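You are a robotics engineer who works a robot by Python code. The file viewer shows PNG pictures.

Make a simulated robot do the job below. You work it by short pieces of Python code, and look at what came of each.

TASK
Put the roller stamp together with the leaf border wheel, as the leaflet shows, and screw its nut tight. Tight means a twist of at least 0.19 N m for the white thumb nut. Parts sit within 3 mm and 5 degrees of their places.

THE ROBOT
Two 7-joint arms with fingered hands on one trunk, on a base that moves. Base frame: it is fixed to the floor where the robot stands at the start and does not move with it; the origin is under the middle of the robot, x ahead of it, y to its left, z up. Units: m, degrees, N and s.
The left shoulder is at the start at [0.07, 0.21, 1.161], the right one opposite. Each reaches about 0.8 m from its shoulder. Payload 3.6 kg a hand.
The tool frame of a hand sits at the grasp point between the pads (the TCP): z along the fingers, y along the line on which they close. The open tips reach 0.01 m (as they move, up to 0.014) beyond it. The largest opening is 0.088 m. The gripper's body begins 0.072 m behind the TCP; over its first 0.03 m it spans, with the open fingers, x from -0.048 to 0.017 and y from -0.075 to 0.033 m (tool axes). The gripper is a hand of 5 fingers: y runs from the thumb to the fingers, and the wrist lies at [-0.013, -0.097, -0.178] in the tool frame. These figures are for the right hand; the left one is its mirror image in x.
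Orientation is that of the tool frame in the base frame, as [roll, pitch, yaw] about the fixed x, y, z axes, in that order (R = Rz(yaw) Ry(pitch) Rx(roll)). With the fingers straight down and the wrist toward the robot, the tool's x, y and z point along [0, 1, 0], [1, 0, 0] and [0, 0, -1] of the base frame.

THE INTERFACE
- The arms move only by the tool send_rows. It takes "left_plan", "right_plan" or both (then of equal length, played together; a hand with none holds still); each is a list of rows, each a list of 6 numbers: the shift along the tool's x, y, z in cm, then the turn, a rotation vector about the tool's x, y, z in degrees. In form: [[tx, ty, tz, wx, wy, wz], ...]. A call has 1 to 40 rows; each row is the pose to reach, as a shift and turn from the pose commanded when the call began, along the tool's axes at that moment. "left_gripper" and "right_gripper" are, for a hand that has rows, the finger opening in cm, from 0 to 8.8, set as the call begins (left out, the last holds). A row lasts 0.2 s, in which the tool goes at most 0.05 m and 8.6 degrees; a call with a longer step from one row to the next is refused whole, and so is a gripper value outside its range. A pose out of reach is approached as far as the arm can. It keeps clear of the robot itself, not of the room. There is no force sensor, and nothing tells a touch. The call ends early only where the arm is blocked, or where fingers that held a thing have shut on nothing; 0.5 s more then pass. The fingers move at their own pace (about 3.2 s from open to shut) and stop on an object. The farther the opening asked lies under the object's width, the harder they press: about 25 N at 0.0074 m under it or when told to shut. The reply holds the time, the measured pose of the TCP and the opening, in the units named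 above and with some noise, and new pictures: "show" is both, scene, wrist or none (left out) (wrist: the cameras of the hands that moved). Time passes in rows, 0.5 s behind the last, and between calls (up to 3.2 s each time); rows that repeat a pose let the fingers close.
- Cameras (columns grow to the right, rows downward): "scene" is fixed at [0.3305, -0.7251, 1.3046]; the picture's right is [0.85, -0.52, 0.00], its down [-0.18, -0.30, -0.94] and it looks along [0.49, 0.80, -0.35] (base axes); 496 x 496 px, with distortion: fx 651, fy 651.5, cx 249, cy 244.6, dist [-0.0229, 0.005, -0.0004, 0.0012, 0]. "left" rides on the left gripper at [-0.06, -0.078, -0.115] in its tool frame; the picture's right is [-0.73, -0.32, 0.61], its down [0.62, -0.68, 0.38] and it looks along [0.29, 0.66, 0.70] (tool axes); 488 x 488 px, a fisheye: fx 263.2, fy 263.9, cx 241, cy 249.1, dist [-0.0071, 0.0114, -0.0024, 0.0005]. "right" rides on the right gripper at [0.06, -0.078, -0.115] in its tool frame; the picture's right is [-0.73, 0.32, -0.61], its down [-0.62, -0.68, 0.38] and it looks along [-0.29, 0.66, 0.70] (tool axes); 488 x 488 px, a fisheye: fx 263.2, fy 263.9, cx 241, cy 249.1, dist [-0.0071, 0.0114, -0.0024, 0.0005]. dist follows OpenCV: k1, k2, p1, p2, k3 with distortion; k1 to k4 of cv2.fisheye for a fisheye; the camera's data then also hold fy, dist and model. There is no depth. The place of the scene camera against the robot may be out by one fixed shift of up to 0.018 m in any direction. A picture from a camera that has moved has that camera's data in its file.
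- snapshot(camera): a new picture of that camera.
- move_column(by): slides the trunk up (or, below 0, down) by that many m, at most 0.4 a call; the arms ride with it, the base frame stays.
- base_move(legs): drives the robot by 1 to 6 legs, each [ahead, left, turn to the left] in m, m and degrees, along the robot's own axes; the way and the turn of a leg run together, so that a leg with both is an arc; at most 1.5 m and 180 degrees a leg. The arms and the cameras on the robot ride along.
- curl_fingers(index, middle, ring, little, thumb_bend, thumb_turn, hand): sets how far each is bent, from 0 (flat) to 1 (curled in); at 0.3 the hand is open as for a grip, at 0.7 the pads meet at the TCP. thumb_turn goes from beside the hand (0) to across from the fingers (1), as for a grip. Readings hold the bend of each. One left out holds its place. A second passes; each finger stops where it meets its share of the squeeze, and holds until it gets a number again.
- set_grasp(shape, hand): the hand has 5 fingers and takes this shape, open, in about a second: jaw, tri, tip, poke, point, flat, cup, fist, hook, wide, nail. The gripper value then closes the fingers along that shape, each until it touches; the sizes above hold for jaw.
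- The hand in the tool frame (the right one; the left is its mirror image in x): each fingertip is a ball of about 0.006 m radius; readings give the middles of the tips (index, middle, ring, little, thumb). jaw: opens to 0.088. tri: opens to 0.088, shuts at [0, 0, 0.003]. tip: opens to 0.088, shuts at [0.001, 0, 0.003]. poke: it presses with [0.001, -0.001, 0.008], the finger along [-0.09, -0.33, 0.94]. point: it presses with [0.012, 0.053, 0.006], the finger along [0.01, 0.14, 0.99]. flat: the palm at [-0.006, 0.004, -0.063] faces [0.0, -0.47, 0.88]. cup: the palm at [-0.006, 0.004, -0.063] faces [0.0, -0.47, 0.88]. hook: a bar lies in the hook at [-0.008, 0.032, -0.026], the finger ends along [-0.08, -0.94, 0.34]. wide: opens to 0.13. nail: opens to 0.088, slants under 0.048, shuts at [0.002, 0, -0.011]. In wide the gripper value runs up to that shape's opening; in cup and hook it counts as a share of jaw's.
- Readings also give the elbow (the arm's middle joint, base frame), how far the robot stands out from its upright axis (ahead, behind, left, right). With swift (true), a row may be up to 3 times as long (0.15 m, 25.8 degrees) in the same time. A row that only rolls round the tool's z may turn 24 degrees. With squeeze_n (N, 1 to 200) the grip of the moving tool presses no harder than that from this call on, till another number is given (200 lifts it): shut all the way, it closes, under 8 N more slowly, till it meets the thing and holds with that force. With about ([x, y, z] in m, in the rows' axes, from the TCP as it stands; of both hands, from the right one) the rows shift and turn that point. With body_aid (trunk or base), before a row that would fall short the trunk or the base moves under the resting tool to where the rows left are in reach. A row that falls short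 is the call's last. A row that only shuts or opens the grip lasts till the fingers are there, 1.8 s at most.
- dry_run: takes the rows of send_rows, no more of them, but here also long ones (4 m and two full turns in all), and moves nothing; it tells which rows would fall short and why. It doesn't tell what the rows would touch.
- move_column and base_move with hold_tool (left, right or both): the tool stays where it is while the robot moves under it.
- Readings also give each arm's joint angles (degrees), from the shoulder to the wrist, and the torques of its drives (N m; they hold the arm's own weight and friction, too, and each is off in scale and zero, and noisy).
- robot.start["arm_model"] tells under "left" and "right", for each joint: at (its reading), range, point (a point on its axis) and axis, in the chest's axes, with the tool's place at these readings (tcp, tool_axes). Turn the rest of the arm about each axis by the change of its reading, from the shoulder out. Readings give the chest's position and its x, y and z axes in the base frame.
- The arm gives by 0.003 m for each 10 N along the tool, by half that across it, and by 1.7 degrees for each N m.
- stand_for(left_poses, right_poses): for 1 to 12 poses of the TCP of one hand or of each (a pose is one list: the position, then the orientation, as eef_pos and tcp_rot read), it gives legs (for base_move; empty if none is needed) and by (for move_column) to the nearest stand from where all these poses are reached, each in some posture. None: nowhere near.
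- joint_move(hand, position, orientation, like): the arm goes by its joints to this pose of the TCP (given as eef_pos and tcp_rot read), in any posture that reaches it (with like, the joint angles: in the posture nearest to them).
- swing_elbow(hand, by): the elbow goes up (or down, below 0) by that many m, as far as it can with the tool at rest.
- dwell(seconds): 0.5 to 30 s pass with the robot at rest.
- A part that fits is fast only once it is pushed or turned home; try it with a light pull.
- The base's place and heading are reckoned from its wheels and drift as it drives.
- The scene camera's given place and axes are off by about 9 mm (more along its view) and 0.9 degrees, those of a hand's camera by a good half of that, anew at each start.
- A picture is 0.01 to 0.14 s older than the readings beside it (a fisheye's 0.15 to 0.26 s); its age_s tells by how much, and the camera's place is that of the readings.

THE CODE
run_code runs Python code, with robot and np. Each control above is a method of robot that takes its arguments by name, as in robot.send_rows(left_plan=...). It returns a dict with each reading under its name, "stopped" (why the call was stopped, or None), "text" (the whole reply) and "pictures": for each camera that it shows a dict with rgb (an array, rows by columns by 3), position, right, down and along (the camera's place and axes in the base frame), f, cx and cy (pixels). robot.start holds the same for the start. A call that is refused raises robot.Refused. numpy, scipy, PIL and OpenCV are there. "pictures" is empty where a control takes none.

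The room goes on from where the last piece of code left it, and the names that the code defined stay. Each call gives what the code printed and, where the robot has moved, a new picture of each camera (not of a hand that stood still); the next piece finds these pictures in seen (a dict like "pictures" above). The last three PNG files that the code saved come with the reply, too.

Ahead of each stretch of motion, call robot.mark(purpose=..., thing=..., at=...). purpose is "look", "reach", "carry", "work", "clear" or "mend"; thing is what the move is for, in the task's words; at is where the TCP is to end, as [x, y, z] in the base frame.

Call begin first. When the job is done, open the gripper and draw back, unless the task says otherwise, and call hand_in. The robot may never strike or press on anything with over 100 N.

Request:
begin()

```text
The code runs in /workdir/runs/start0.
time: 0.0
left_eef_pos: [0.5502, 0.1415, 1.2097]
left_tcp_rot: [-179.9, 0.0, 89.8]
left_width: 0.0878
left_shape: jaw
left_bend: [0.3, 0.3, 0.3, 0.3, 0.3, 0.97]
left_fingertips: [[-0.0053, 0.0488, 0.0019], [0.0087, 0.05, 0.0035], [0.0231, 0.0508, -0.0004], [0.0354, 0.0477, -0.016], [-0.0003, -0.0502, 0.0009]]
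left_joint angles: [127.6, 38.5, -99.4, 95.2, 89.6, -80.9, 56.7]
left_joint torques: [11.74, -1.34, 4.87, -3.39, -0.17, -0.14, 0.16]
left_elbow: [0.2759, 0.3788, 1.3172]
right_eef_pos: [0.4841, -0.3049, 1.1162]
right_tcp_rot: [-179.9, -0.1, 89.9]
right_width: 0.0876
right_shape: jaw
right_bend: [0.3, 0.3, 0.3, 0.3, 0.3, 0.97]
right_fingertips: [[0.0048, 0.049, 0.0023], [-0.0086, 0.0499, 0.0033], [-0.0237, 0.0495, -0.0001], [-0.0358, 0.0482, -0.0157], [-0.0003, -0.0502, 0.0009]]
right_joint angles: [-11.2, 123.9, 19.8, 118.0, 96.3, -51.0, 45.7]
right_joint torques: [7.35, 8.26, 5.57, -2.94, -0.33, 0.54, 0.01]
right_elbow: [0.1309, -0.4609, 1.3323]
trunk travel left (down, up): [-0.697, 0.243]
robot x, y, heading: [-0.0032, -0.0007, -0.1]
stands out: [0.615, 0.267, 0.448, 0.539]
chest position: [0.0038, -0.0006, 1.1611]
chest axes: [[1.0, 0.0, -0.0024], [0.0, 1.0, 0.0005], [0.0024, -0.0005, 1.0]]
at 0 s; pictures: scene, right, left
```

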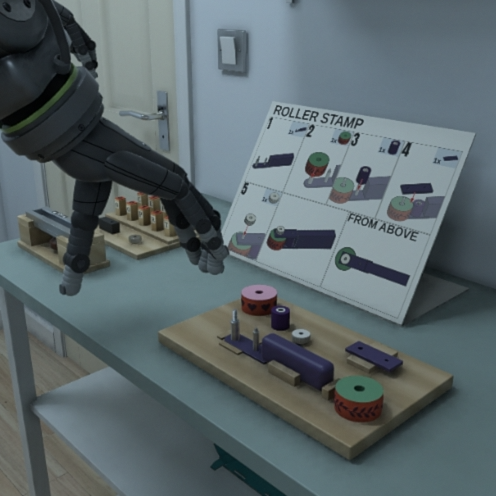

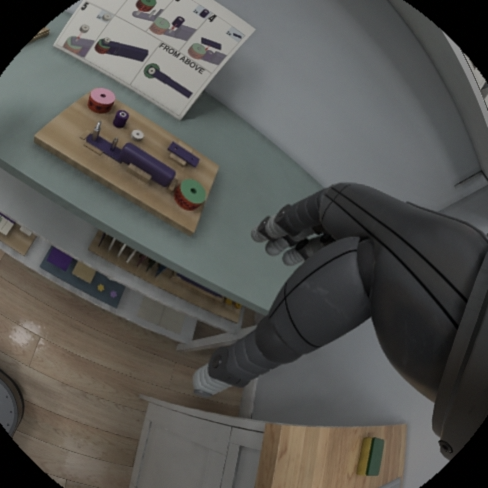

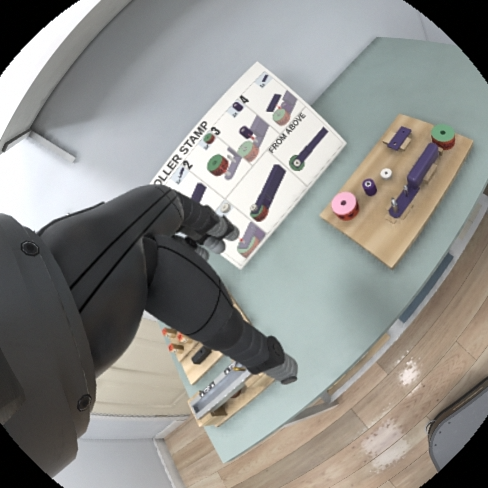

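```python
from PIL import Image
import cv2, json
st=robot.start
print(st.keys())
P=st['pictures']
for k,v in P.items():
    print(k,{a:(b if a!='rgb' else b.shape) for a,b in v.items()})
def crop(pic,box,name,s=4):
    im=Image.fromarray(pic['rgb'] if isinstance(pic,dict) else pic).crop(box)
    im=im.resize((im.width*s,im.height*s),Image.BICUBIC); im.save(name)
crop(P['scene'],(215,90,485,330),'a.png',4)
crop(P['scene'],(190,270,430,440),'b.png',5)
crop(P['left'],(140,50,488,290),'c.png',4)
print(st['arm_model'])
```

```text
dict_keys(['stopped', 'text', 'time', 'left_eef_pos', 'left_tcp_rot', 'left_width', 'left_shape', 'left_bend', 'left_fingertips', 'left_joint angles', 'left_joint torques', 'left_elbow', 'right_eef_pos', 'right_tcp_rot', 'right_width', 'right_shape', 'right_bend', 'right_fingertips', 'right_joint angles', 'right_joint torques', 'right_elbow', 'trunk travel left (down, up)', 'robot x, y, heading', 'stands out', 'chest position', 'chest axes', 'pictures', 'arm_model'])
scene {'position': array([ 0.3305, -0.7251,  1.3046]), 'right': array([ 0.8539, -0.5204,  0.    ]), 'down': array([-0.1801, -0.2956, -0.9382]), 'along': array([ 0.4882,  0.8011, -0.3461]), 'f': 651.0, 'cx': 249.0, 'cy': 244.6, 'fy': 651.5, 'dist': array([-0.0229,  0.005 , -0.0004,  0.0012,  0.    ]), 'model': 'radial', 'age_s': 0.12, 'rgb': (496, 496, 3)}
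right {'position': array([ 0.4073, -0.2452,  1.2322]), 'right': array([ 0.3245, -0.7271,  0.605 ]), 'down': array([-0.6828, -0.6226, -0.3821]), 'along': array([ 0.6546, -0.2892, -0.6985]), 'f': 263.2, 'cx': 241.0, 'cy': 249.1, 'fy': 263.9, 'dist': array([-0.0071,  0.0114, -0.0024,  0.0005]), 'model': 'fisheye', 'age_s': 0.171, 'rgb': (488, 488, 3)}
left {'position': array([0.4719, 0.0802, 1.3235]), 'right': array([-0.3252, -0.7263, -0.6056]), 'down': array([-0.682 ,  0.6237, -0.3819]), 'along': array([ 0.655 ,  0.2889, -0.6982]), 'f': 263.2, 'cx': 241.0, 'cy': 249.1, 'fy': 263.9, 'dist': array([-0.0071,  0.0114, -0.0024,  0.0005]), 'model': 'fisheye', 'age_s': 0.192, 'rgb': (488, 488, 3)}
{'left': {'at': [127.61, 38.47, -99.43, 95.16, 89.6, -80.91, 56.69], 'range': [[-66.0, 170.0], [-23.0, 147.0], [-147.0, 147.0], [2.0, 144.0], [-164.0, 164.0], [-81.0, 81.0], [-172.0, 172.0]], 'point': [[0.0672, 0.143, 0.0002], [0.0672, 0.2109, 0.0002], [0.1241, 0.2682, 0.0443], [0.2741, 0.3793, 0.1543], [0.3427, 0.3185, 0.1877], [0.4472, 0.1551, 0.2279], [0.4805, 0.1551, 0.1841]], 'axis': [[0.0, -1.0, 0.0005], [-0.6122, 0.0004, 0.7907], [-0.6191, -0.6223, -0.479], [0.5234, 0.1278, -0.8424], [-0.5274, 0.8251, -0.2026], [-0.6655, -0.5494, -0.5052], [-0.6049, 0.0004, 0.7963]], 'slides': [False, False, False, False, False, False, False], 'tcp': [0.5447, 0.1424, 0.0504], 'tool_axes': [[0.0, 1.0, -0.0005], [1.0, 0.0, 0.0038], [0.0038, -0.0005, -1.0]]}, 'right': {'at': [-11.19, 123.88, 19.78, 118.03, 96.34, -51.0, 45.72], 'range': [[-66.0, 170.0], [-23.0, 147.0], [-147.0, 147.0], [2.0, 144.0], [-164.0, 164.0], [-81.0, 81.0], [-172.0, 172.0]], 'point': [[0.0672, -0.1417, 0.0004], [0.0672, -0.2097, 0.0004], [0.077, -0.286, 0.0508], [0.1284, -0.4587, 0.1712], [0.2202, -0.4256, 0.1704], [0.3811, -0.3154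, 0.1361], [0.4144, -0.3154, 0.0923]], 'axis': [[0.0, -1.0, 0.0005], [-0.9815, 0.0001, 0.1917], [0.1069, -0.8299, 0.5476], [-0.1824, 0.5251, 0.8313], [0.8125, 0.5566, -0.1732], [0.5704, -0.6979, 0.4332], [0.6048, -0.0001, -0.7964]], 'slides': [False, False, False, False, False, False, False], 'tcp': [0.4787, -0.3028, -0.0413], 'tool_axes': [[-0.0003, 1.0, -0.0003], [1.0, 0.0003, 0.0037], [0.0037, -0.0003, -1.0]]}}
at 0 s; pictures: a.png, b.png, c.png
```

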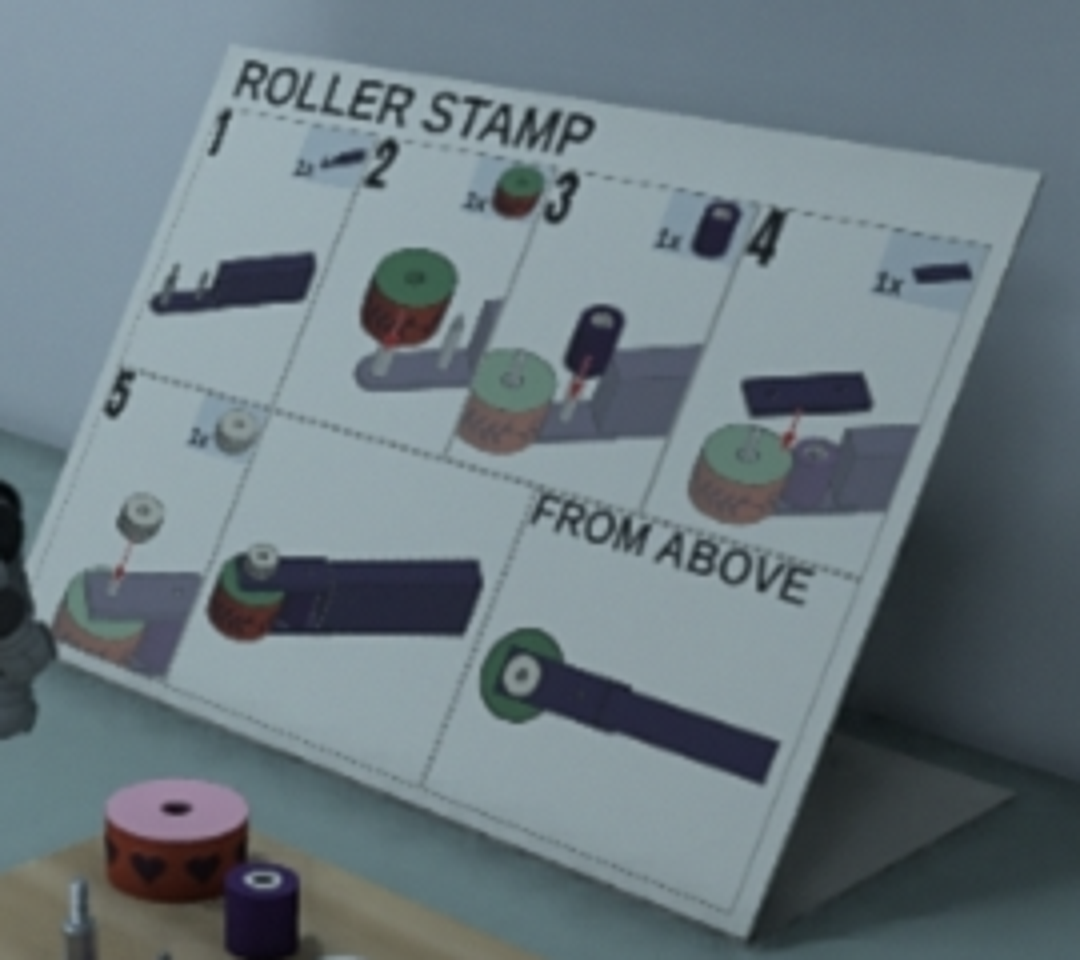

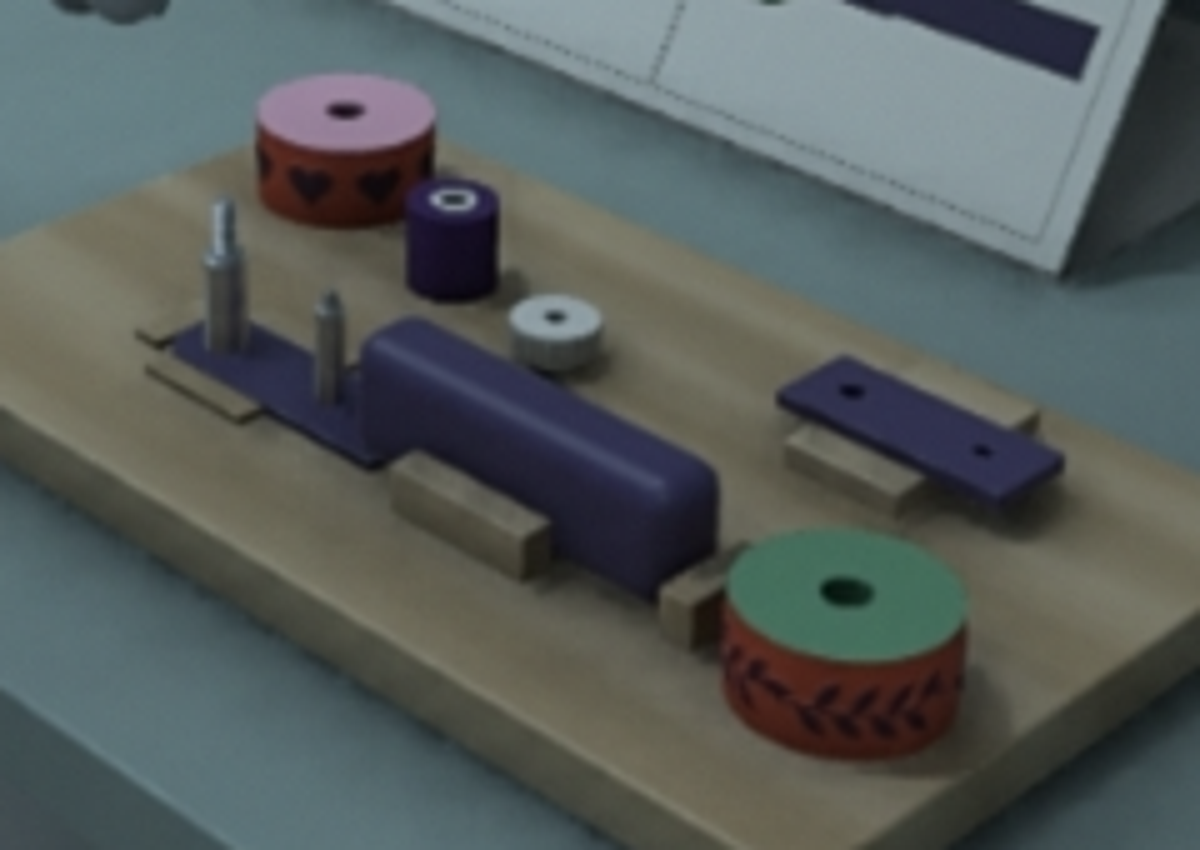

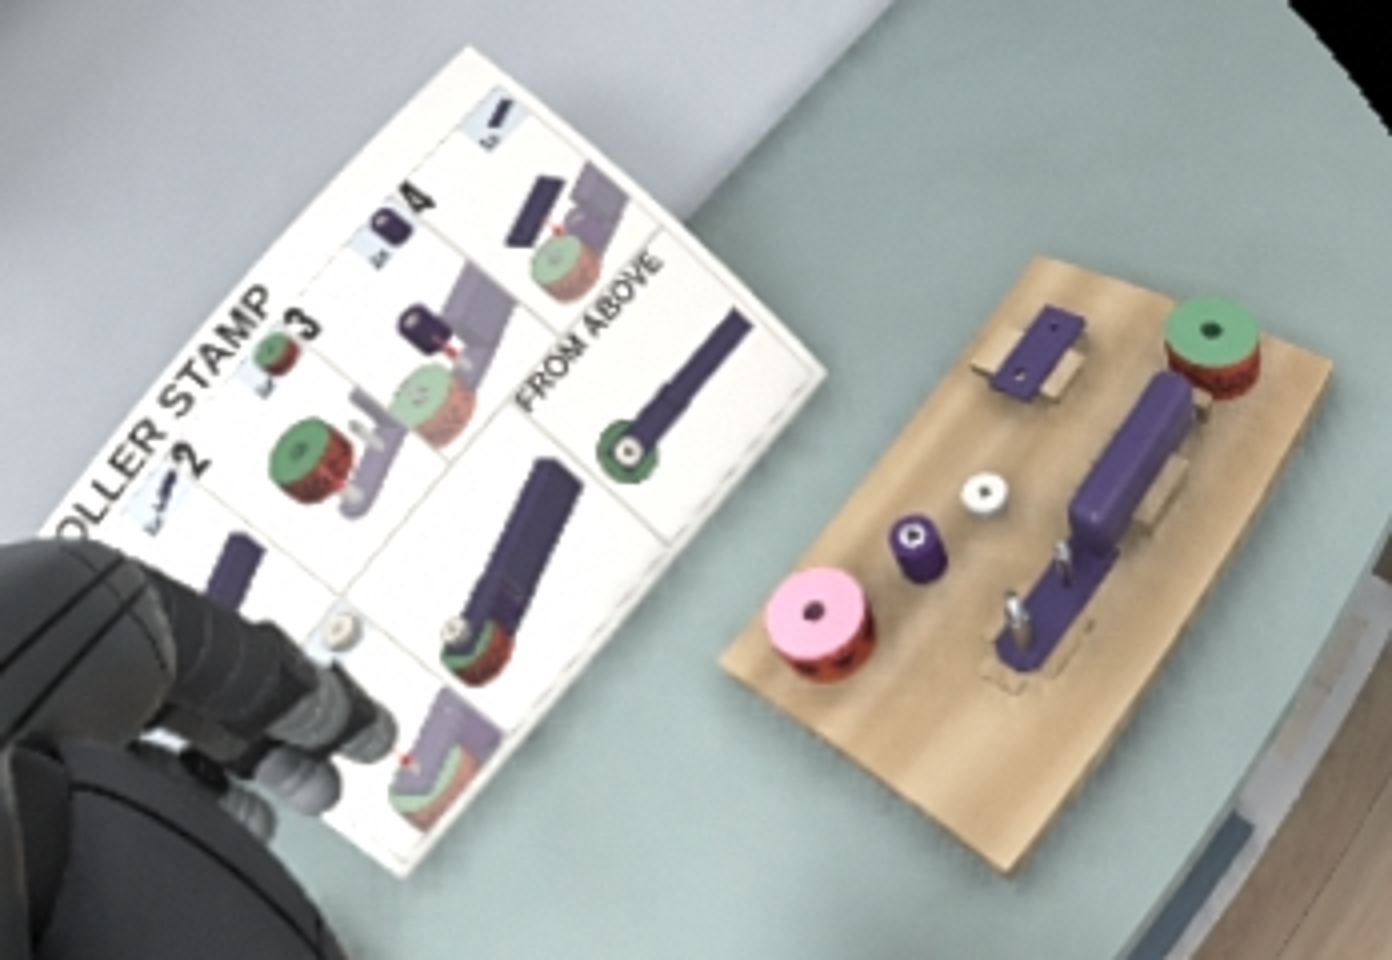

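```python
from scipy.spatial.transform import Rotation as Rot
from scipy.optimize import least_squares
def snap(cam,n=1):
    L=[]
    for i in range(n):
        r=robot.snapshot(camera=cam); L.append(r['pictures'][cam])
    p=dict(L[-1]); 
    p['rgb']=np.clip(np.mean([l['rgb'].astype(float) for l in L],0)+.5,0,255).astype(np.uint8)
    for k in ['position','right','down','along']:
        p[k]=np.mean([l[k] for l in L],0)
    p['r']=r
    p['std']=np.std([l['position'] for l in L],0)
    return p
S0=snap('scene',6);R0=snap('right',6);L0=snap('left',6)
print(R0['r']['text']); print(R0['std'],R0['position'],L0['position'])
def crop(pic,box,name,s=4,grid=0,gain=1.0,marks=None):
    a=pic['rgb'] if isinstance(pic,dict) else pic
    a=np.clip(a.astype(float)*gain,0,255).astype(np.uint8)
    im=Image.fromarray(a).crop(box)
    im=np.array(im.resize((im.width*s,im.height*s),Image.BICUBIC))
    if grid:
        for x in range((box[0]//grid+1)*grid,box[2],grid):
            X=int((x-box[0]+.5)*s); cv2.line(im,(X,0),(X,8),(255,255,0),1); cv2.putText(im,str(x),(X-12,20),0,.4,(255,255,0),1)
        for y in range((box[1]//grid+1)*grid,box[3],grid):
            Y=int((y-box[1]+.5)*s); cv2.line(im,(0,Y),(8,Y),(255,255,0),1); cv2.putText(im,str(y),(10,Y+4),0,.4,(255,255,0),1)
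    if marks is not None:
        for m in marks:
            X=(m[0]-box[0]+.5)*s-.5;Y=(m[1]-box[1]+.5)*s-.5
            cv2.circle(im,(int(round(X)),int(round(Y))),1,(255,255,0) if len(m)<3 else m[2],-1)
    Image.fromarray(im).save(name)
crop(S0,(200,275,330,375),'a.png',10,10,1.5)
crop(S0,(300,325,430,435),'b.png',10,10,1.5)
crop(R0,(70,75,230,225),'c.png',8,10,1.5)
```

```text
taken
[5.55111512e-17 0.00000000e+00 0.00000000e+00] [ 0.4073 -0.2452  1.2322] [0.4719 0.0802 1.3235]
at 0 s; pictures: a.png, b.png, c.png
```

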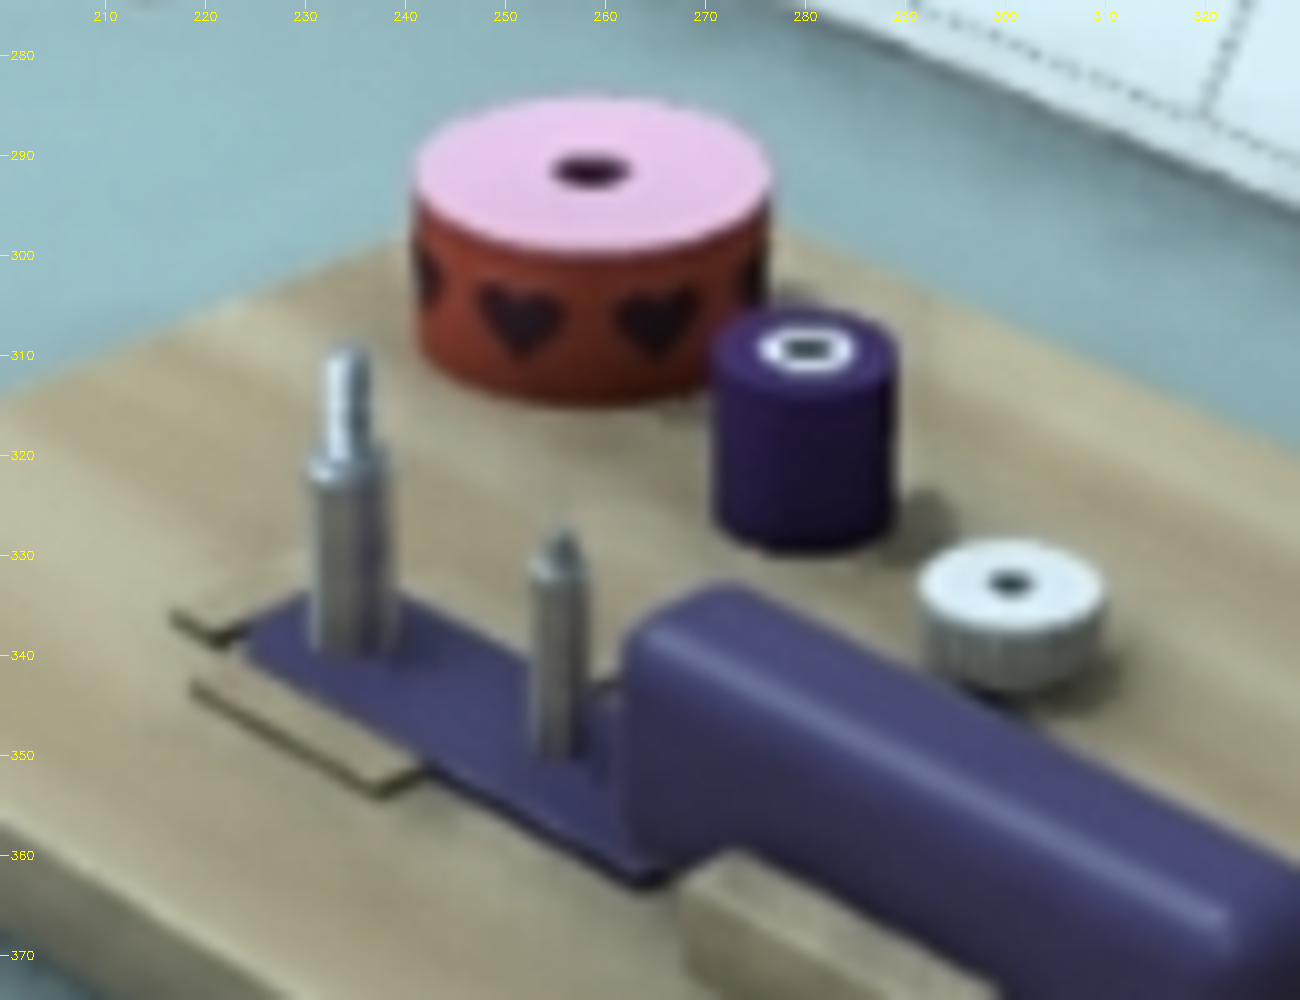

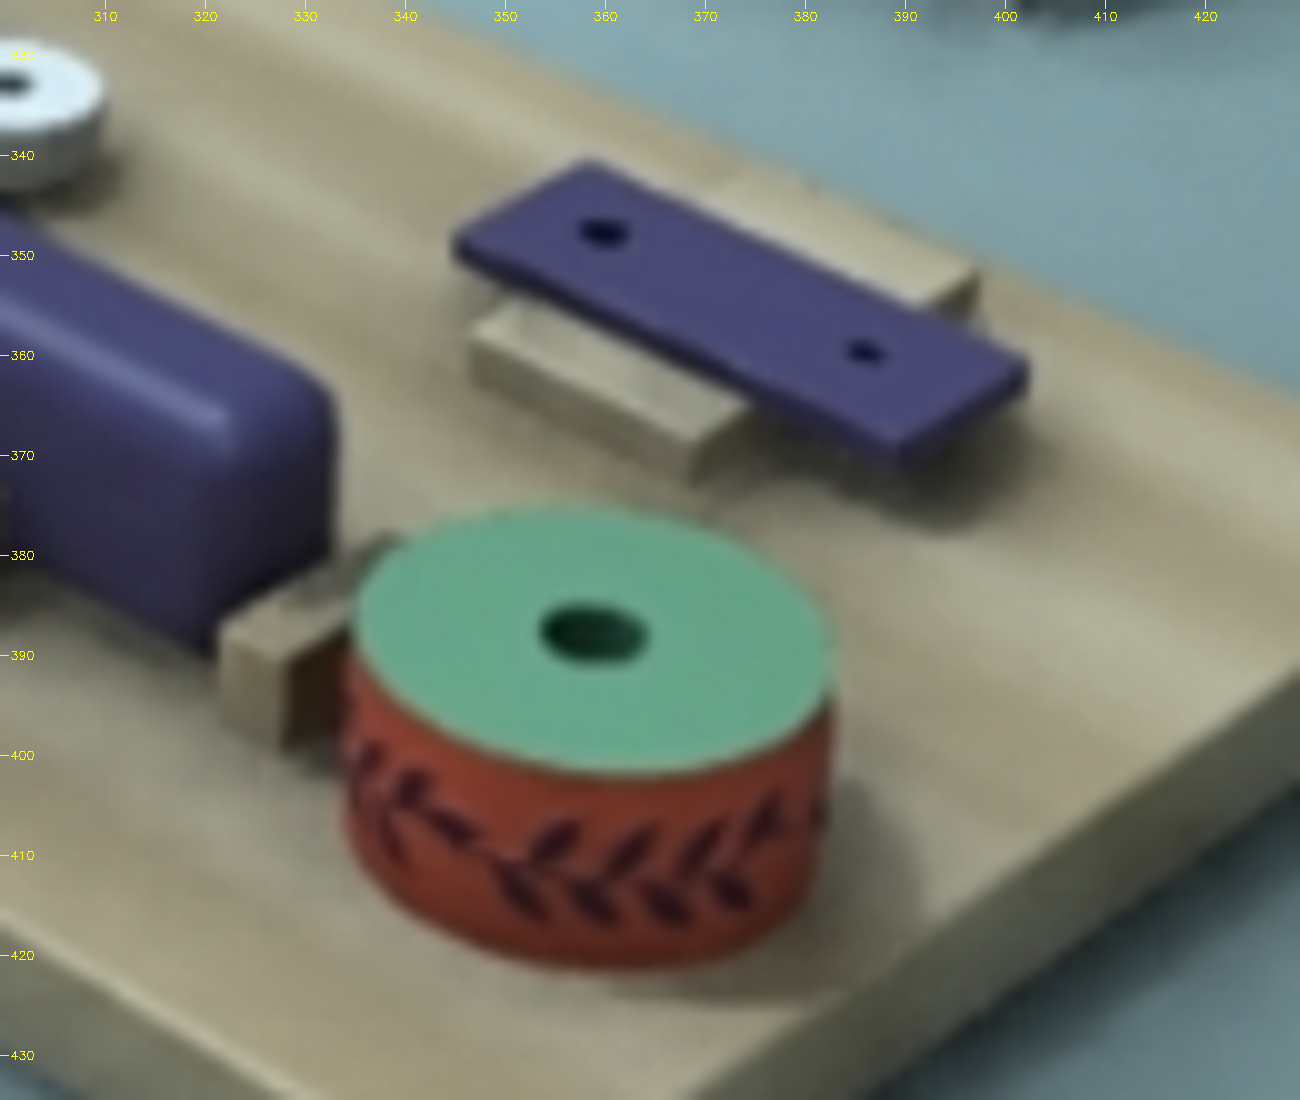

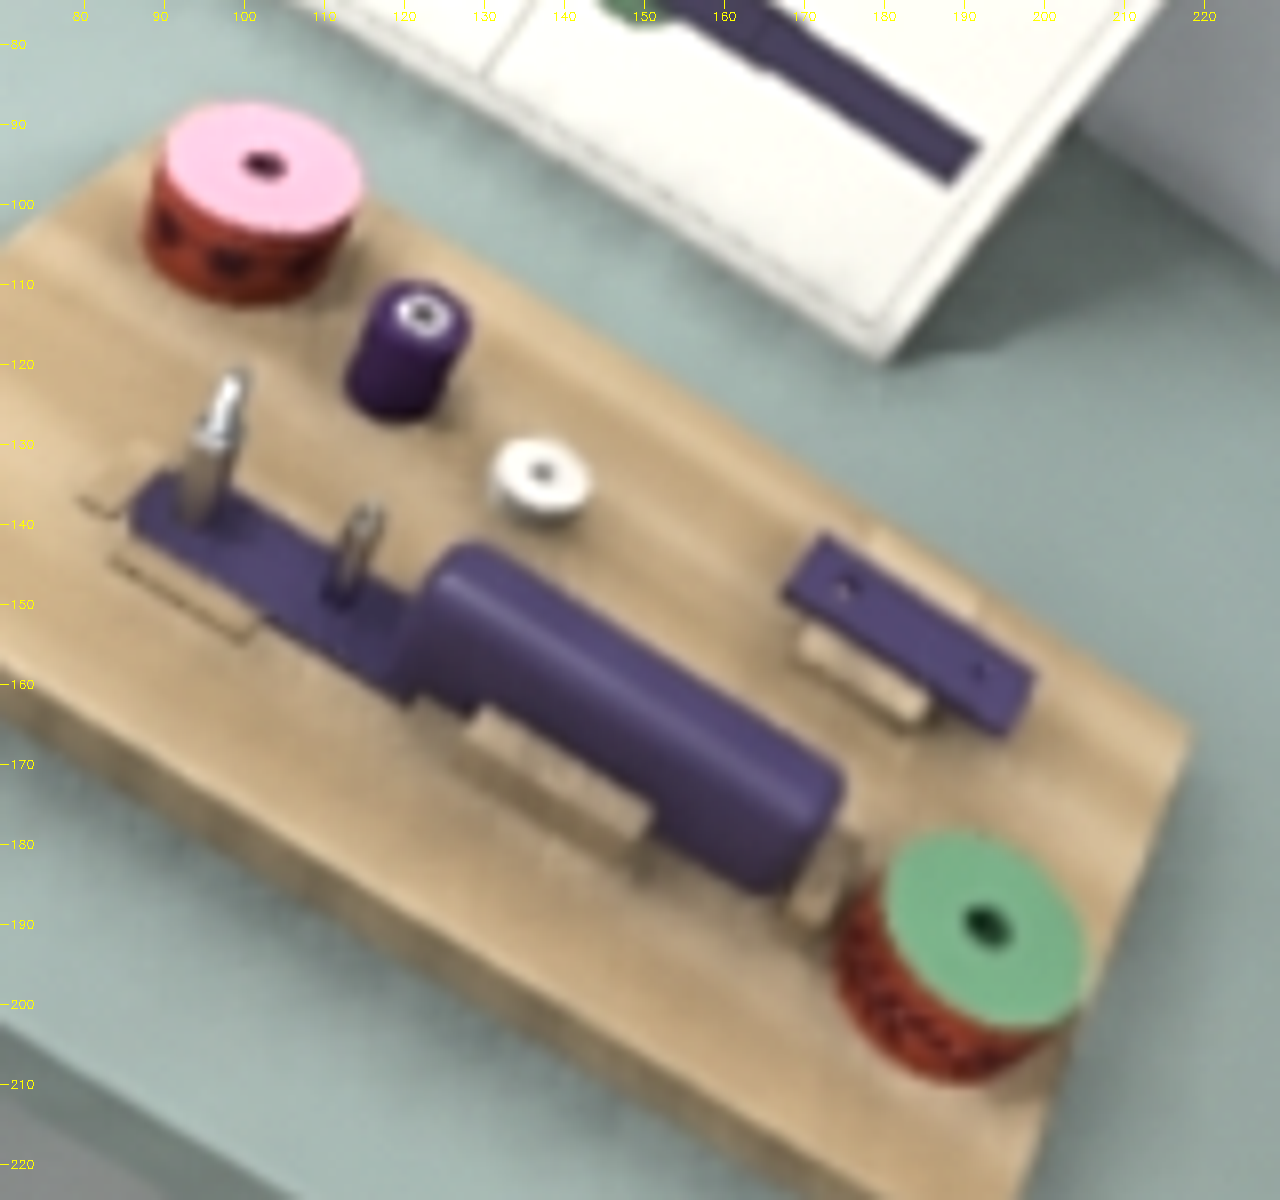

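```python
crop(L0,(315,105,480,275),'a.png',8,10,1.0)
crop(S0,(150,280,470,470),'b.png',4,10,1.5)
crop(R0,(25,60,235,245),'c.png',6,10,1.5)
```

```text
at 0 s; pictures: a.png, b.png, c.png
```

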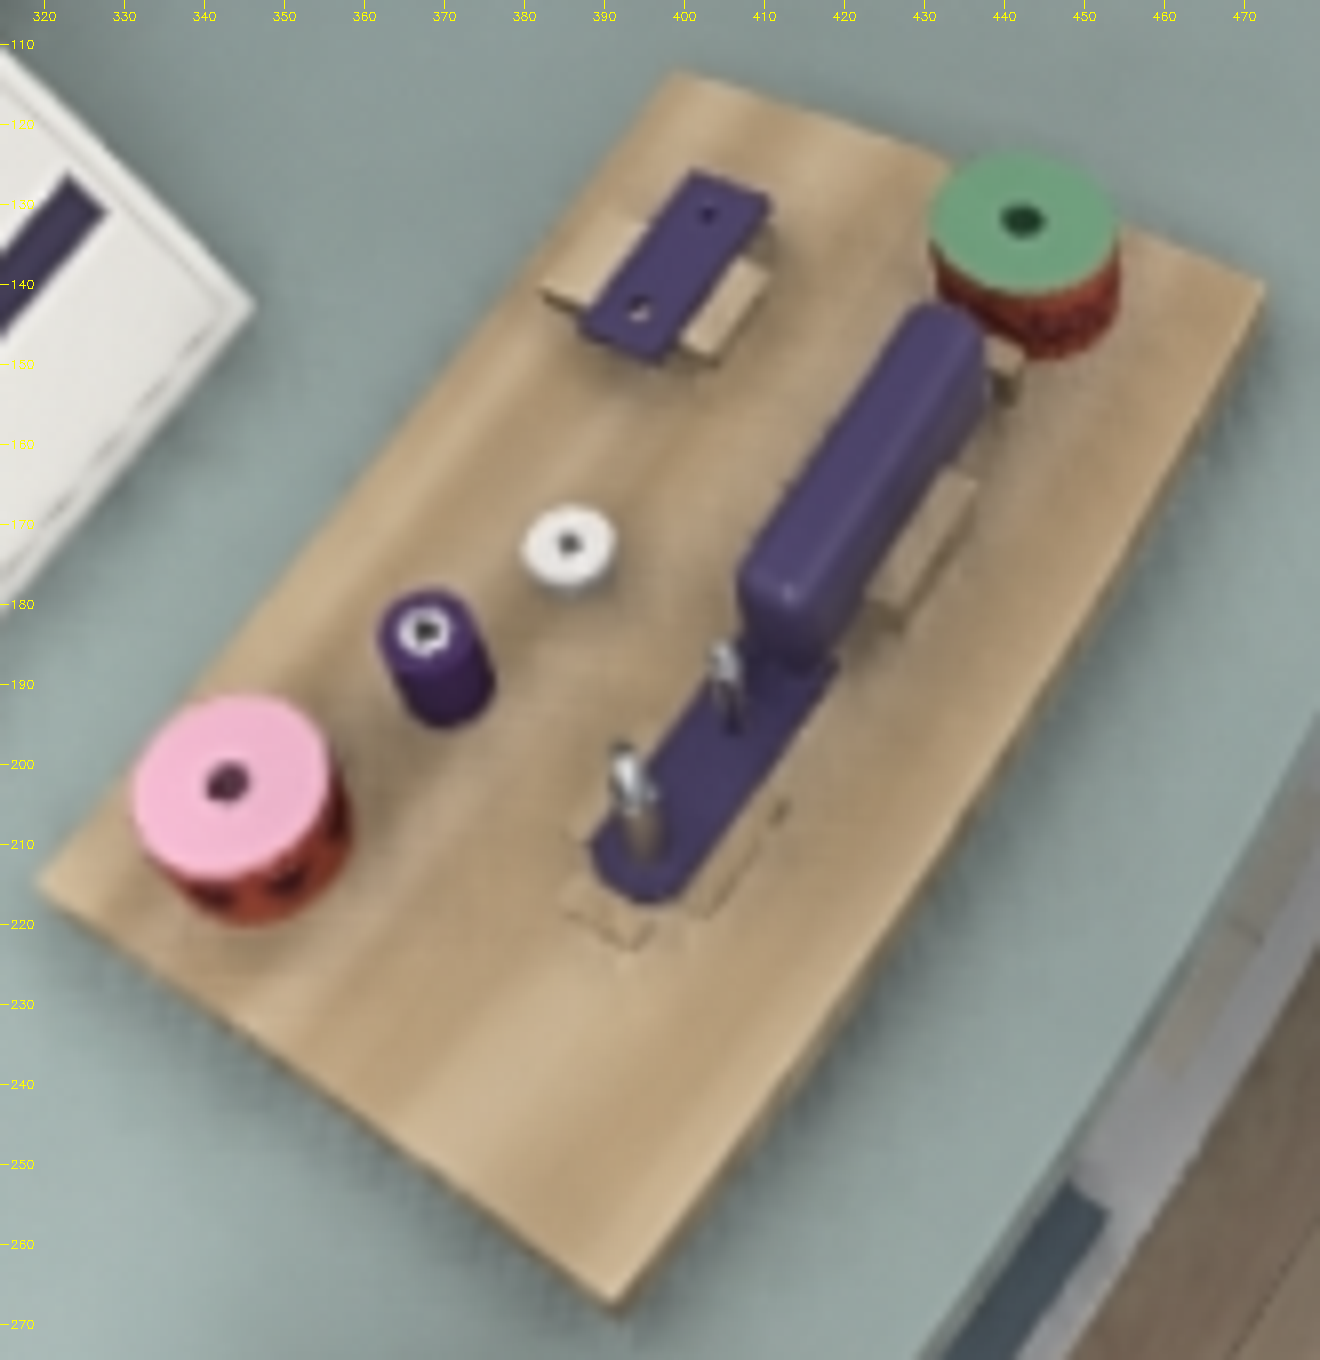

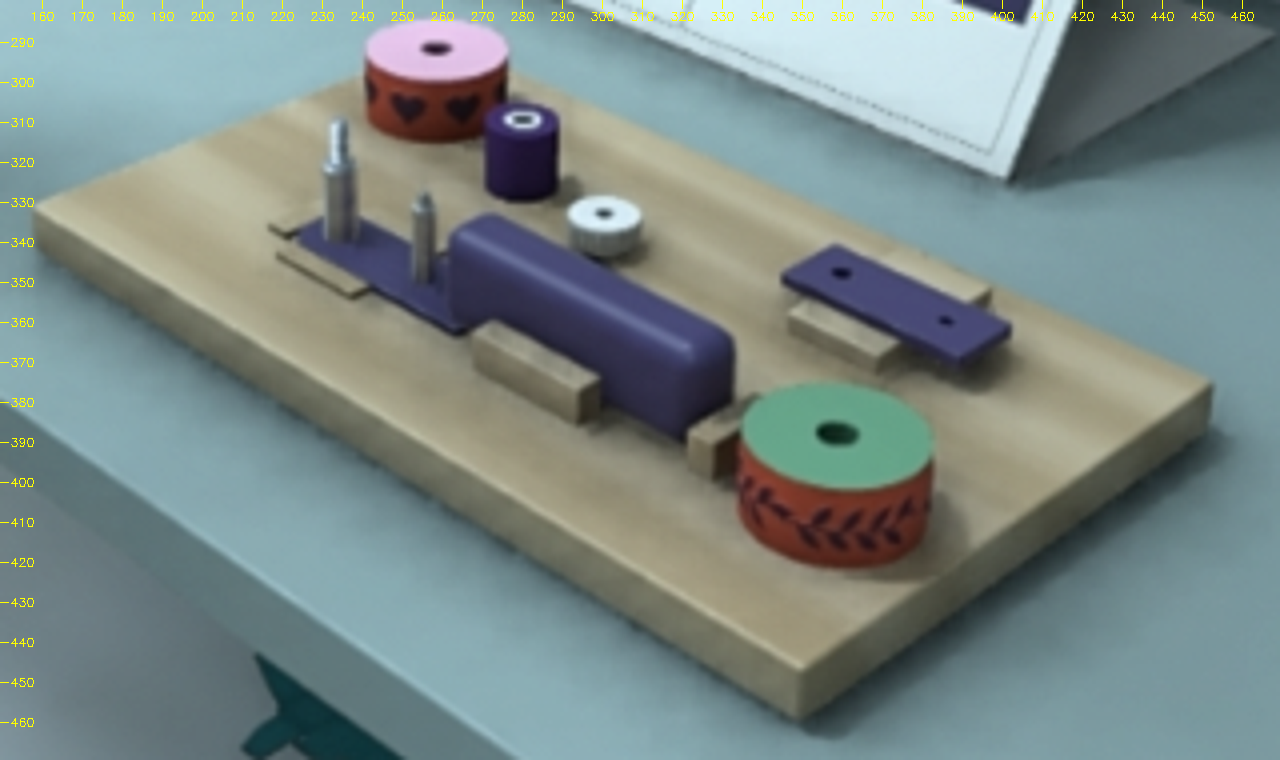

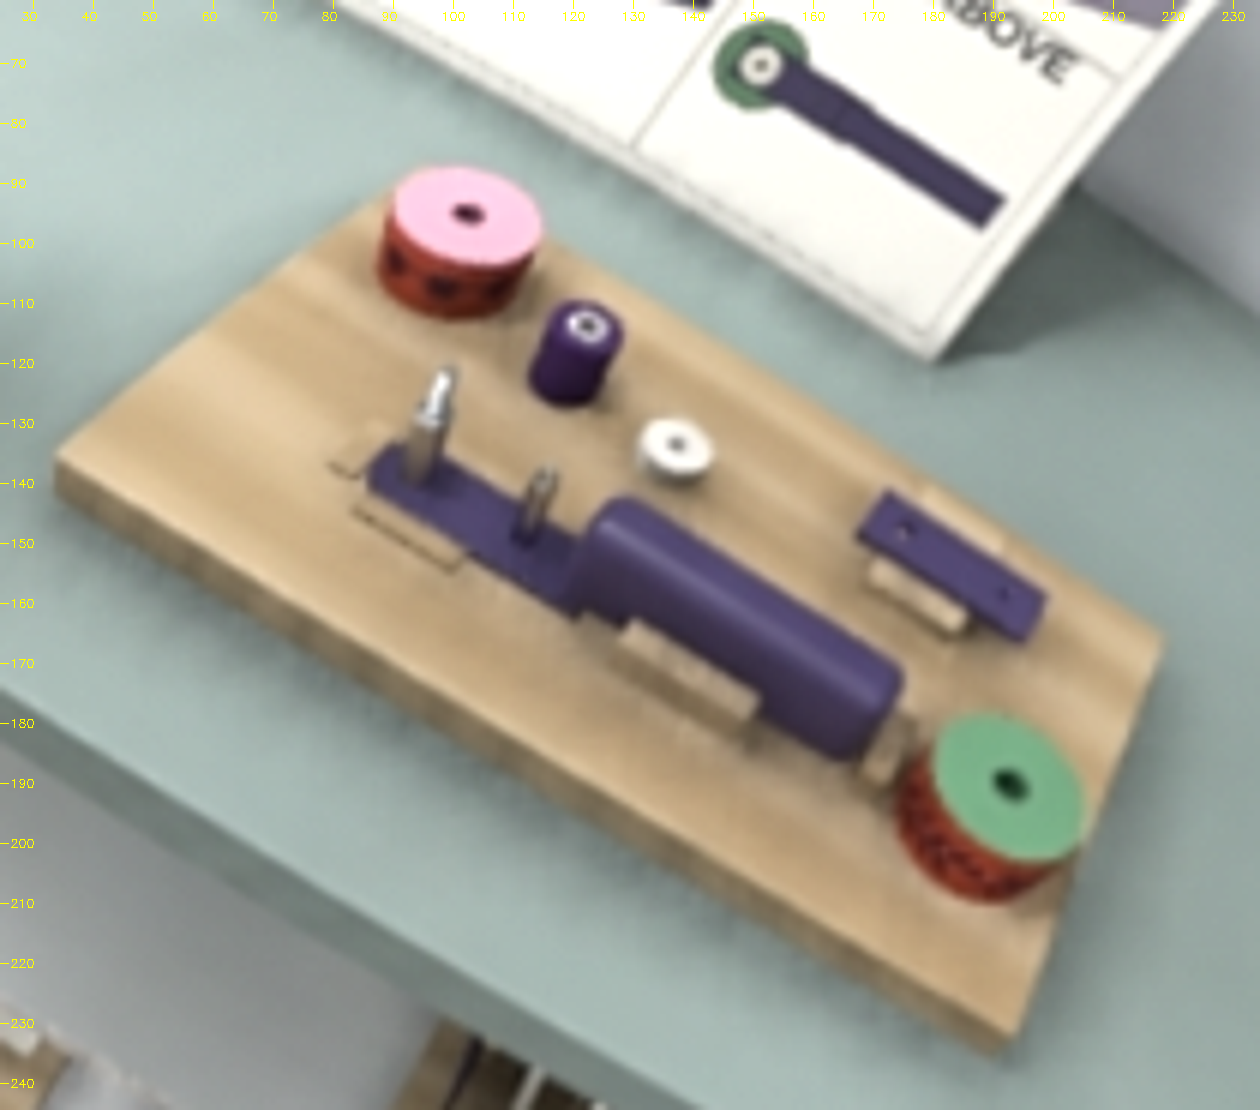

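```python
def camR(p): 
    M=np.array([p['right'],p['down'],p['along']]).T
    U,_,Vt=np.linalg.svd(M); return U@Vt
def projc(p,Xc):
    Xc=np.atleast_2d(Xc); d=p['dist']
    if p['model']=='fisheye':
        r=np.hypot(Xc[:,0],Xc[:,1]); th=np.arctan2(r,Xc[:,2])
        td=th*(1+d[0]*th**2+d[1]*th**4+d[2]*th**6+d[3]*th**8)
        x=Xc[:,0]/np.maximum(r,1e-12)*td; y=Xc[:,1]/np.maximum(r,1e-12)*td
    else:
        a=Xc[:,0]/Xc[:,2]; b=Xc[:,1]/Xc[:,2]; r2=a*a+b*b
        k=1+d[0]*r2+d[1]*r2**2+d[4]*r2**3
        x=a*k+2*d[2]*a*b+d[3]*(r2+2*a*a); y=b*k+d[2]*(r2+2*b*b)+2*d[3]*a*b
    return np.stack([p['f']*x+p['cx'],p['fy']*y+p['cy']],1)
CAL={'scene':np.zeros(6),'right':np.zeros(6),'left':np.zeros(6)}
V={}; VC={}
def addview(name,cam,p):
    p=dict(p); p['cam']=cam; p['name']=name; p['R0']=camR(p); V[name]=p; VC[name]=np.zeros(6); return p
def campose(p,cal=None,vc=None):
    c=(CAL[p['cam']] if cal is None else cal)+(VC.get(p['name'],np.zeros(6)) if vc is None else vc)
    return p['position']+p['R0']@c[:3], p['R0']@Rot.from_rotvec(c[3:]).as_matrix()
def proj(p,X,cal=None,vc=None):
    t,R=campose(p,cal,vc); return projc(p,(np.atleast_2d(X)-t)@R)
def ray(p,uv):
    K=np.array([[p['f'],0,p['cx']],[0,p['fy'],p['cy']],[0,0,1]])
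    uv=np.array(uv,float).reshape(-1,1,2)
    if p['model']=='fisheye': n=cv2.fisheye.undistortPoints(uv,K,np.array(p['dist']))
    else: n=cv2.undistortPoints(uv,K,np.array(p['dist']))
    n=n.reshape(-1,2); d=np.c_[n,np.ones(len(n))]; d/=np.linalg.norm(d,axis=1)[:,None]
    t,R=campose(p); return t,(d@R.T).squeeze()
def onz(p,uv,z):
    t,d=ray(p,uv); d=np.atleast_2d(d); return (t+d*((z-t[2])/d[:,2])[:,None]).squeeze()
def tri(obs):
    A=np.zeros((3,3));b=np.zeros(3)
    for v,uv in obs:
        t,d=ray(V[v],uv); M=np.eye(3)-np.outer(d,d); A+=M;b+=M@t
    return np.linalg.solve(A,b)
addview('S0','scene',S0);addview('R0','right',R0);addview('L0','left',L0)
OBS={'S0':dict(pink=(258.65,291.65),ink=(280.15,309.45),nut=(300.55,332.85),axle=(234.15,309.35),pin=(255.65,327.65),green=(358.95,387.95),pA=(359.95,347.85),pB=(386.05,359.85),bNL=(158.4,331.4),bNR=(350.4,447.1),bFR=(452.9,375.9),lBR=(401.9,324.6)),
'R0':dict(pink=(102.6,95.2),ink=(122.4,113.8),nut=(137.4,133.6),axle=(99.1,121.3),pin=(115.9,137.8),green=(193.1,190.4),pA=(175.7,147.8),pB=(191.9,158.4),bNL=(33.75,135.4),bNR=(193.9,232.1),bFR=(218.9,165.75),lBR=(180.1,119.9)),
'L0':dict(pink=(342.9,202.4),ink=(367.8,183.3),nut=(385.8,172.6),axle=(392.3,198.3),pin=(404.8,185.6),green=(442.3,132.1),pA=(394.3,142.9),pB=(403.1,131.3),bNL=(391.3,267.4),bNR=(472.8,140.3),bFR=(399.2,113.2),lBR=(346.7,142.9))}
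OBS['S0']['lTR']=(215+1042.5/4-.5,90+172.5/4-.5); OBS['L0']['lTR']=(140+469.5/4-.5,50+46.5/4-.5)
PT={}
def ba(verbose=True,extra=None):
    names=sorted({n for v in OBS for n in OBS[v] if sum(n in OBS[w] for w in OBS)>=2})
    views=list(OBS); cams=list(CAL)
    X0=[tri([(v,OBS[v][n][:2]) for v in OBS if n in OBS[v]]) for n in names]
    x0=np.concatenate([np.concatenate([CAL[c] for c in cams]),np.zeros(6*len(views)),np.ravel(X0)])
    def unpack(x):
        cal={c:x[6*i:6*i+6] for i,c in enumerate(cams)}; o=18
        vc={v:x[o+6*i:o+6*i+6] for i,v in enumerate(views)}; o+=6*len(views)
        return cal,vc,dict(zip(names,x[o:].reshape(-1,3)))
    def f(x,rep=False):
        cal,vc,pt=unpack(x); r=[]
        for v in views:
            ns=[n for n in OBS[v] if n in pt]
            if not ns: r.append(vc[v]*1e4); continue
            e=proj(V[v],[pt[n] for n in ns],cal[V[v]['cam']],vc[v])-np.array([OBS[v][n][:2] for n in ns])
            sg=np.array([OBS[v][n][2] if len(OBS[v][n])>2 else (0.6 if n[0] in 'bl' or n in('axle','pin') else 0.25) for n in ns])
            if rep: print(v,{n:tuple(np.round(q,1).tolist()) for n,q in zip(ns,e) if np.abs(q).max()>0.45})
            r.append((e/sg[:,None]).ravel())
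            r.append(vc[v]/(np.r_[[0.0003]*3,[np.radians(.08)]*3] if V[v]['cam']!='scene' else 1e-6))
        for c in cams:
            r.append(cal[c]/(np.r_[[.011]*3,[np.radians(.6)]*3] if c=='scene' else np.r_[[.003]*3,[np.radians(.35)]*3]))
        if extra: r.append(extra(cal,vc,pt))
        return np.concatenate(r)
    s=least_squares(f,x0,x_scale=1e-3,loss='soft_l1',f_scale=2)
    cal,vc,pt=unpack(s.x); CAL.update(cal);VC.update(vc);PT.update(pt)
    C=np.sqrt(np.diag(np.linalg.inv(s.jac.T@s.jac))); cs,_,ps=unpack(C)
    if verbose:
        f(s.x,True); print('cost',s.cost)
        for c in cams: print(c,np.round(CAL[c][:3]*1e3,1),np.round(np.degrees(CAL[c][3:]),2),'+-',np.round(cs[c][:3]*1e3,1),np.round(np.degrees(cs[c][3:]),2))
        for n in names: print(n,np.round(PT[n],4),np.round(ps[n]*1e3,1))
np.set_printoptions(suppress=True,precision=4,linewidth=160)
ba()
```

```text
S0 {}
R0 {}
L0 {'lTR': (-0.4, -0.6)}
cost 7.029922684325632
scene [-0.4 -4.4  4.8] [-0.68 -0.69  0.27] +- [5.6 5.6 7.9] [0.37 0.36 0.32]
right [-0.   0.1  2.8] [-0.03  0.06 -0.11] +- [2.5 2.6 2.8] [0.28 0.28 0.25]
left [-0.7  0.8 -2.4] [ 0.36 -0.07  0.29] +- [2.9 2.6 2.7] [0.31 0.3  0.25]
axle [ 0.7059 -0.0501  0.9234] [4.5 3.  5.4]
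bFR [ 0.893  -0.2591  0.8729] [7.  3.8 6.5]
bNL [0.6293 0.0281 0.8766] [3.9 3.4 6. ]
bNR [ 0.7008 -0.2996  0.8733] [4.7 3.7 6. ]
green [ 0.7503 -0.2513  0.9004] [5.1 3.4 5.7]
ink [ 0.7804 -0.0471  0.9025] [5.3 3.1 5.8]
lBR [ 0.9497 -0.1106  0.8597] [7.8 3.6 6.9]
lTR [ 1.0956 -0.0797  1.1182] [9.5 3.8 4.5]
nut [ 0.781  -0.0954  0.8882] [5.3 3.1 5.9]
pA [ 0.8231 -0.167   0.8879] [5.9 3.2 6. ]
pB [ 0.8313 -0.2064  0.8878] [6.  3.3 6. ]
pin [ 0.7146 -0.0894  0.9116] [4.6 3.  5.5]
pink [0.7851 0.017  0.9028] [5.5 3.4 5.9]
at 0 s; pictures: none, as the robot has not moved
```

```python
zt=0.859
for uv in [(150,379),(215,423),(280,469)]: print(onz(V['S0'],uv,zt))
for uv in [(25,174),(85,212),(140,244)]: print(onz(V['R0'],uv,zt))
AM=st['arm_model']
def fk(q,side='right'):
    m=AM[side]; R=np.eye(3); t=np.zeros(3); pts=[]
    for i in range(7):
        a=np.array(m['axis'][i]); a/=np.linalg.norm(a); p=np.array(m['point'][i])
        pts.append(R@p+t)
        Ri=Rot.from_rotvec(a*np.radians(q[i]-m['at'][i])).as_matrix()
        t=t+R@(p-Ri@p); R=R@Ri
    return R@np.array(m['tcp'])+t, R@np.array(m['tool_axes']).T, pts
def Rdown(yaw): return Rot.from_euler('xyz',[180,0,yaw],degrees=True).as_matrix()
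def Rof(e): return Rot.from_euler('xyz',e,degrees=True).as_matrix()
CMD={s:[np.array(st[s+'_eef_pos'],float),Rof(st[s+'_tcp_rot'])] for s in('left','right')}
def torows(poses,side='right'):
    p0,R0_=CMD[side]
    return [np.r_[R0_.T@(np.array(p)-p0)*100,np.degrees(Rot.from_matrix(R0_.T@R).as_rotvec())].tolist() for p,R in poses]
poses=[[0.7503,-0.2513,0.895,180,0,102],[0.828,-0.195,0.889,180,0,102],[0.78,-0.047,0.895,180,0,102],[0.706,-0.05,0.915,180,0,170],[0.706,-0.05,0.915,180,0,50],[0.706,-0.05,0.97,180,0,102]]
r=robot.stand_for(right_poses=poses); print(r['text'])
r=robot.dry_run(right_plan=torows([([0.48,-0.15,0.95],Rdown(102))]+[([0.48,-0.15,0.915],Rdown(y)) for y in range(110,260,10)])); print(r['text'], r.keys())
```

```text
[ 0.5826 -0.0512  0.859 ]
[ 0.6099 -0.1735  0.859 ]
[ 0.6303 -0.2754  0.859 ]
[ 0.5771 -0.016   0.859 ]
[ 0.6014 -0.1387  0.859 ]
[ 0.6221 -0.2399  0.859 ]
legs: [[0.225, 0.0, 0.0]]
by: 0.0
right hand would fall short: row 13, 14, 15, 16 (row 13: joint 1, 2 at its end (1 is at the shoulder); short by 0.002 m and 11.0 degrees; another posture of the arm reaches the last pose; with body_aid the robot looks for a place from which the rows are in reach)
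right fingertips at the last pose, as now bent (base frame): [[0.431, -0.137, 0.914], [0.435, -0.123, 0.913], [0.44, -0.11, 0.916], [0.446, -0.099, 0.932], [0.526, -0.166, 0.915]] dict_keys(['stopped', 'text', 'right hand would fall short', 'right fingertips at the last pose, as now bent (base frame)', 'pictures'])
at 0 s; pictures: scene
```

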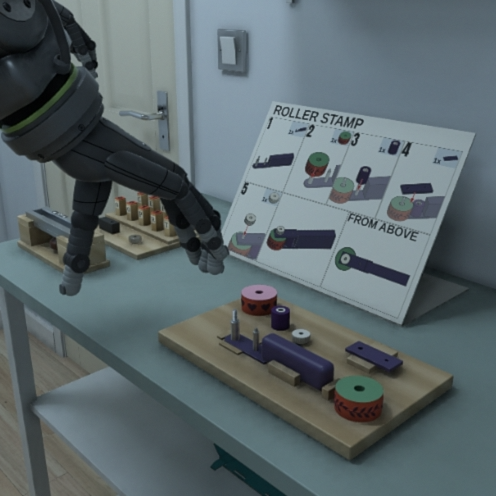

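```python
import re
def firstshort(r):
    t=r.get('right hand would fall short')
    if t is None: return None
    m=re.search(r'row (\d+)',str(t)); return int(m.group(1)) if m else None
for z in (0.915,1.0):
  for x in (0.44,0.48):
    for y in (-0.05,-0.12,-0.2,-0.28):
        out=[]
        for ys in (list(range(90,260,10)),list(range(90,-70,-10))):
            r=robot.dry_run(right_plan=torows([([x,y,z],Rdown(a)) for a in ys]))
            k=firstshort(r); out.append((ys[k-1] if k else None, r['text'].split('(')[1][:45] if k else ''))
        print(x,y,z,out)
for z in (0.1,0.2,0.3):
    print(z,[np.round(onz(V['R0'],uv,z)[:2],2) for uv in [(1,372),(23,408),(10,436)]],[np.round(onz(V['L0'],uv,z)[:2],2) for uv in [(428,430),(436,468),(485,385)]])
```

```text
0.44 -0.05 0.915 [(90, 'row 1: joint 1, 2 at its end '), (90, 'row 1: joint 1, 2 at its end ')]
0.44 -0.12 0.915 [(220, 'row 14: joint 1, 2 at its end '), (70, 'row 3: joint 1, 2 at its end ')]
0.44 -0.2 0.915 [(None, ''), (30, 'row 7: joint 2, 6 at its end ')]
0.44 -0.28 0.915 [(None, ''), (-10, 'row 11: joint 2, 6 at its end ')]
0.48 -0.05 0.915 [(90, 'row 1: joint 1, 2 at its end '), (90, 'row 1: joint 1, 2 at its end ')]
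0.48 -0.12 0.915 [(210, 'row 13: joint 1, 2 at its end '), (70, 'row 3: joint 1, 2 at its end ')]
0.48 -0.2 0.915 [(230, 'row 15: joint 1, 2 at its end '), (30, 'row 7: joint 1, 2, 6 at its end ')]
0.48 -0.28 0.915 [(240, 'row 16: joint 1, 2, 6 at its end '), (0, 'row 10: joint 2, 6 at its end ')]
0.44 -0.05 1.0 [(90, 'row 1: joint 1, 2 at its end '), (90, 'row 1: joint 1, 2 at its end ')]
0.44 -0.12 1.0 [(250, 'row 17: joint 1, 2, 6 at its end '), (60, 'row 4: joint 2, 6 at its end ')]
0.44 -0.2 1.0 [(250, 'row 17: joint 2, 6 at its end '), (30, 'row 7: joint 2, 6 at its end ')]
0.44 -0.28 1.0 [(240, 'row 16: joint 2, 5, 6 at its end '), (0, 'row 10: joint 2, 6 at its end ')]
0.48 -0.05 1.0 [(90, 'row 1: joint 1, 2 at its end '), (90, 'row 1: joint 1, 2 at its end ')]
0.48 -0.12 1.0 [(230, 'row 15: joint 1, 2 at its end '), (60, 'row 4: joint 2, 6 at its end ')]
0.48 -0.2 1.0 [(240, 'row 16: joint 2, 6 at its end '), (30, 'row 7: joint 2, 6 at its end ')]
0.48 -0.28 1.0 [(230, 'row 15: joint 5, 6 at its end '), (0, 'row 10: joint 2, 6 at its end ')]
0.1 [array([ 0.21, -0.06]), array([ 0.15, -0.2 ]), array([ 0.01, -0.21])] [array([0.19, 0.19]), array([0.01, 0.24]), array([ 0.2, -0.1])]
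0.2 [array([ 0.23, -0.08]), array([ 0.17, -0.21]), array([ 0.05, -0.21])] [array([0.21, 0.18]), array([0.05, 0.22]), array([ 0.22, -0.09])]
0.3 [array([ 0.25, -0.1 ]), array([ 0.19, -0.21]), array([ 0.08, -0.22])] [array([0.23, 0.17]), array([0.08, 0.21]), array([ 0.25, -0.07])]
at 0 s; pictures: scene
```

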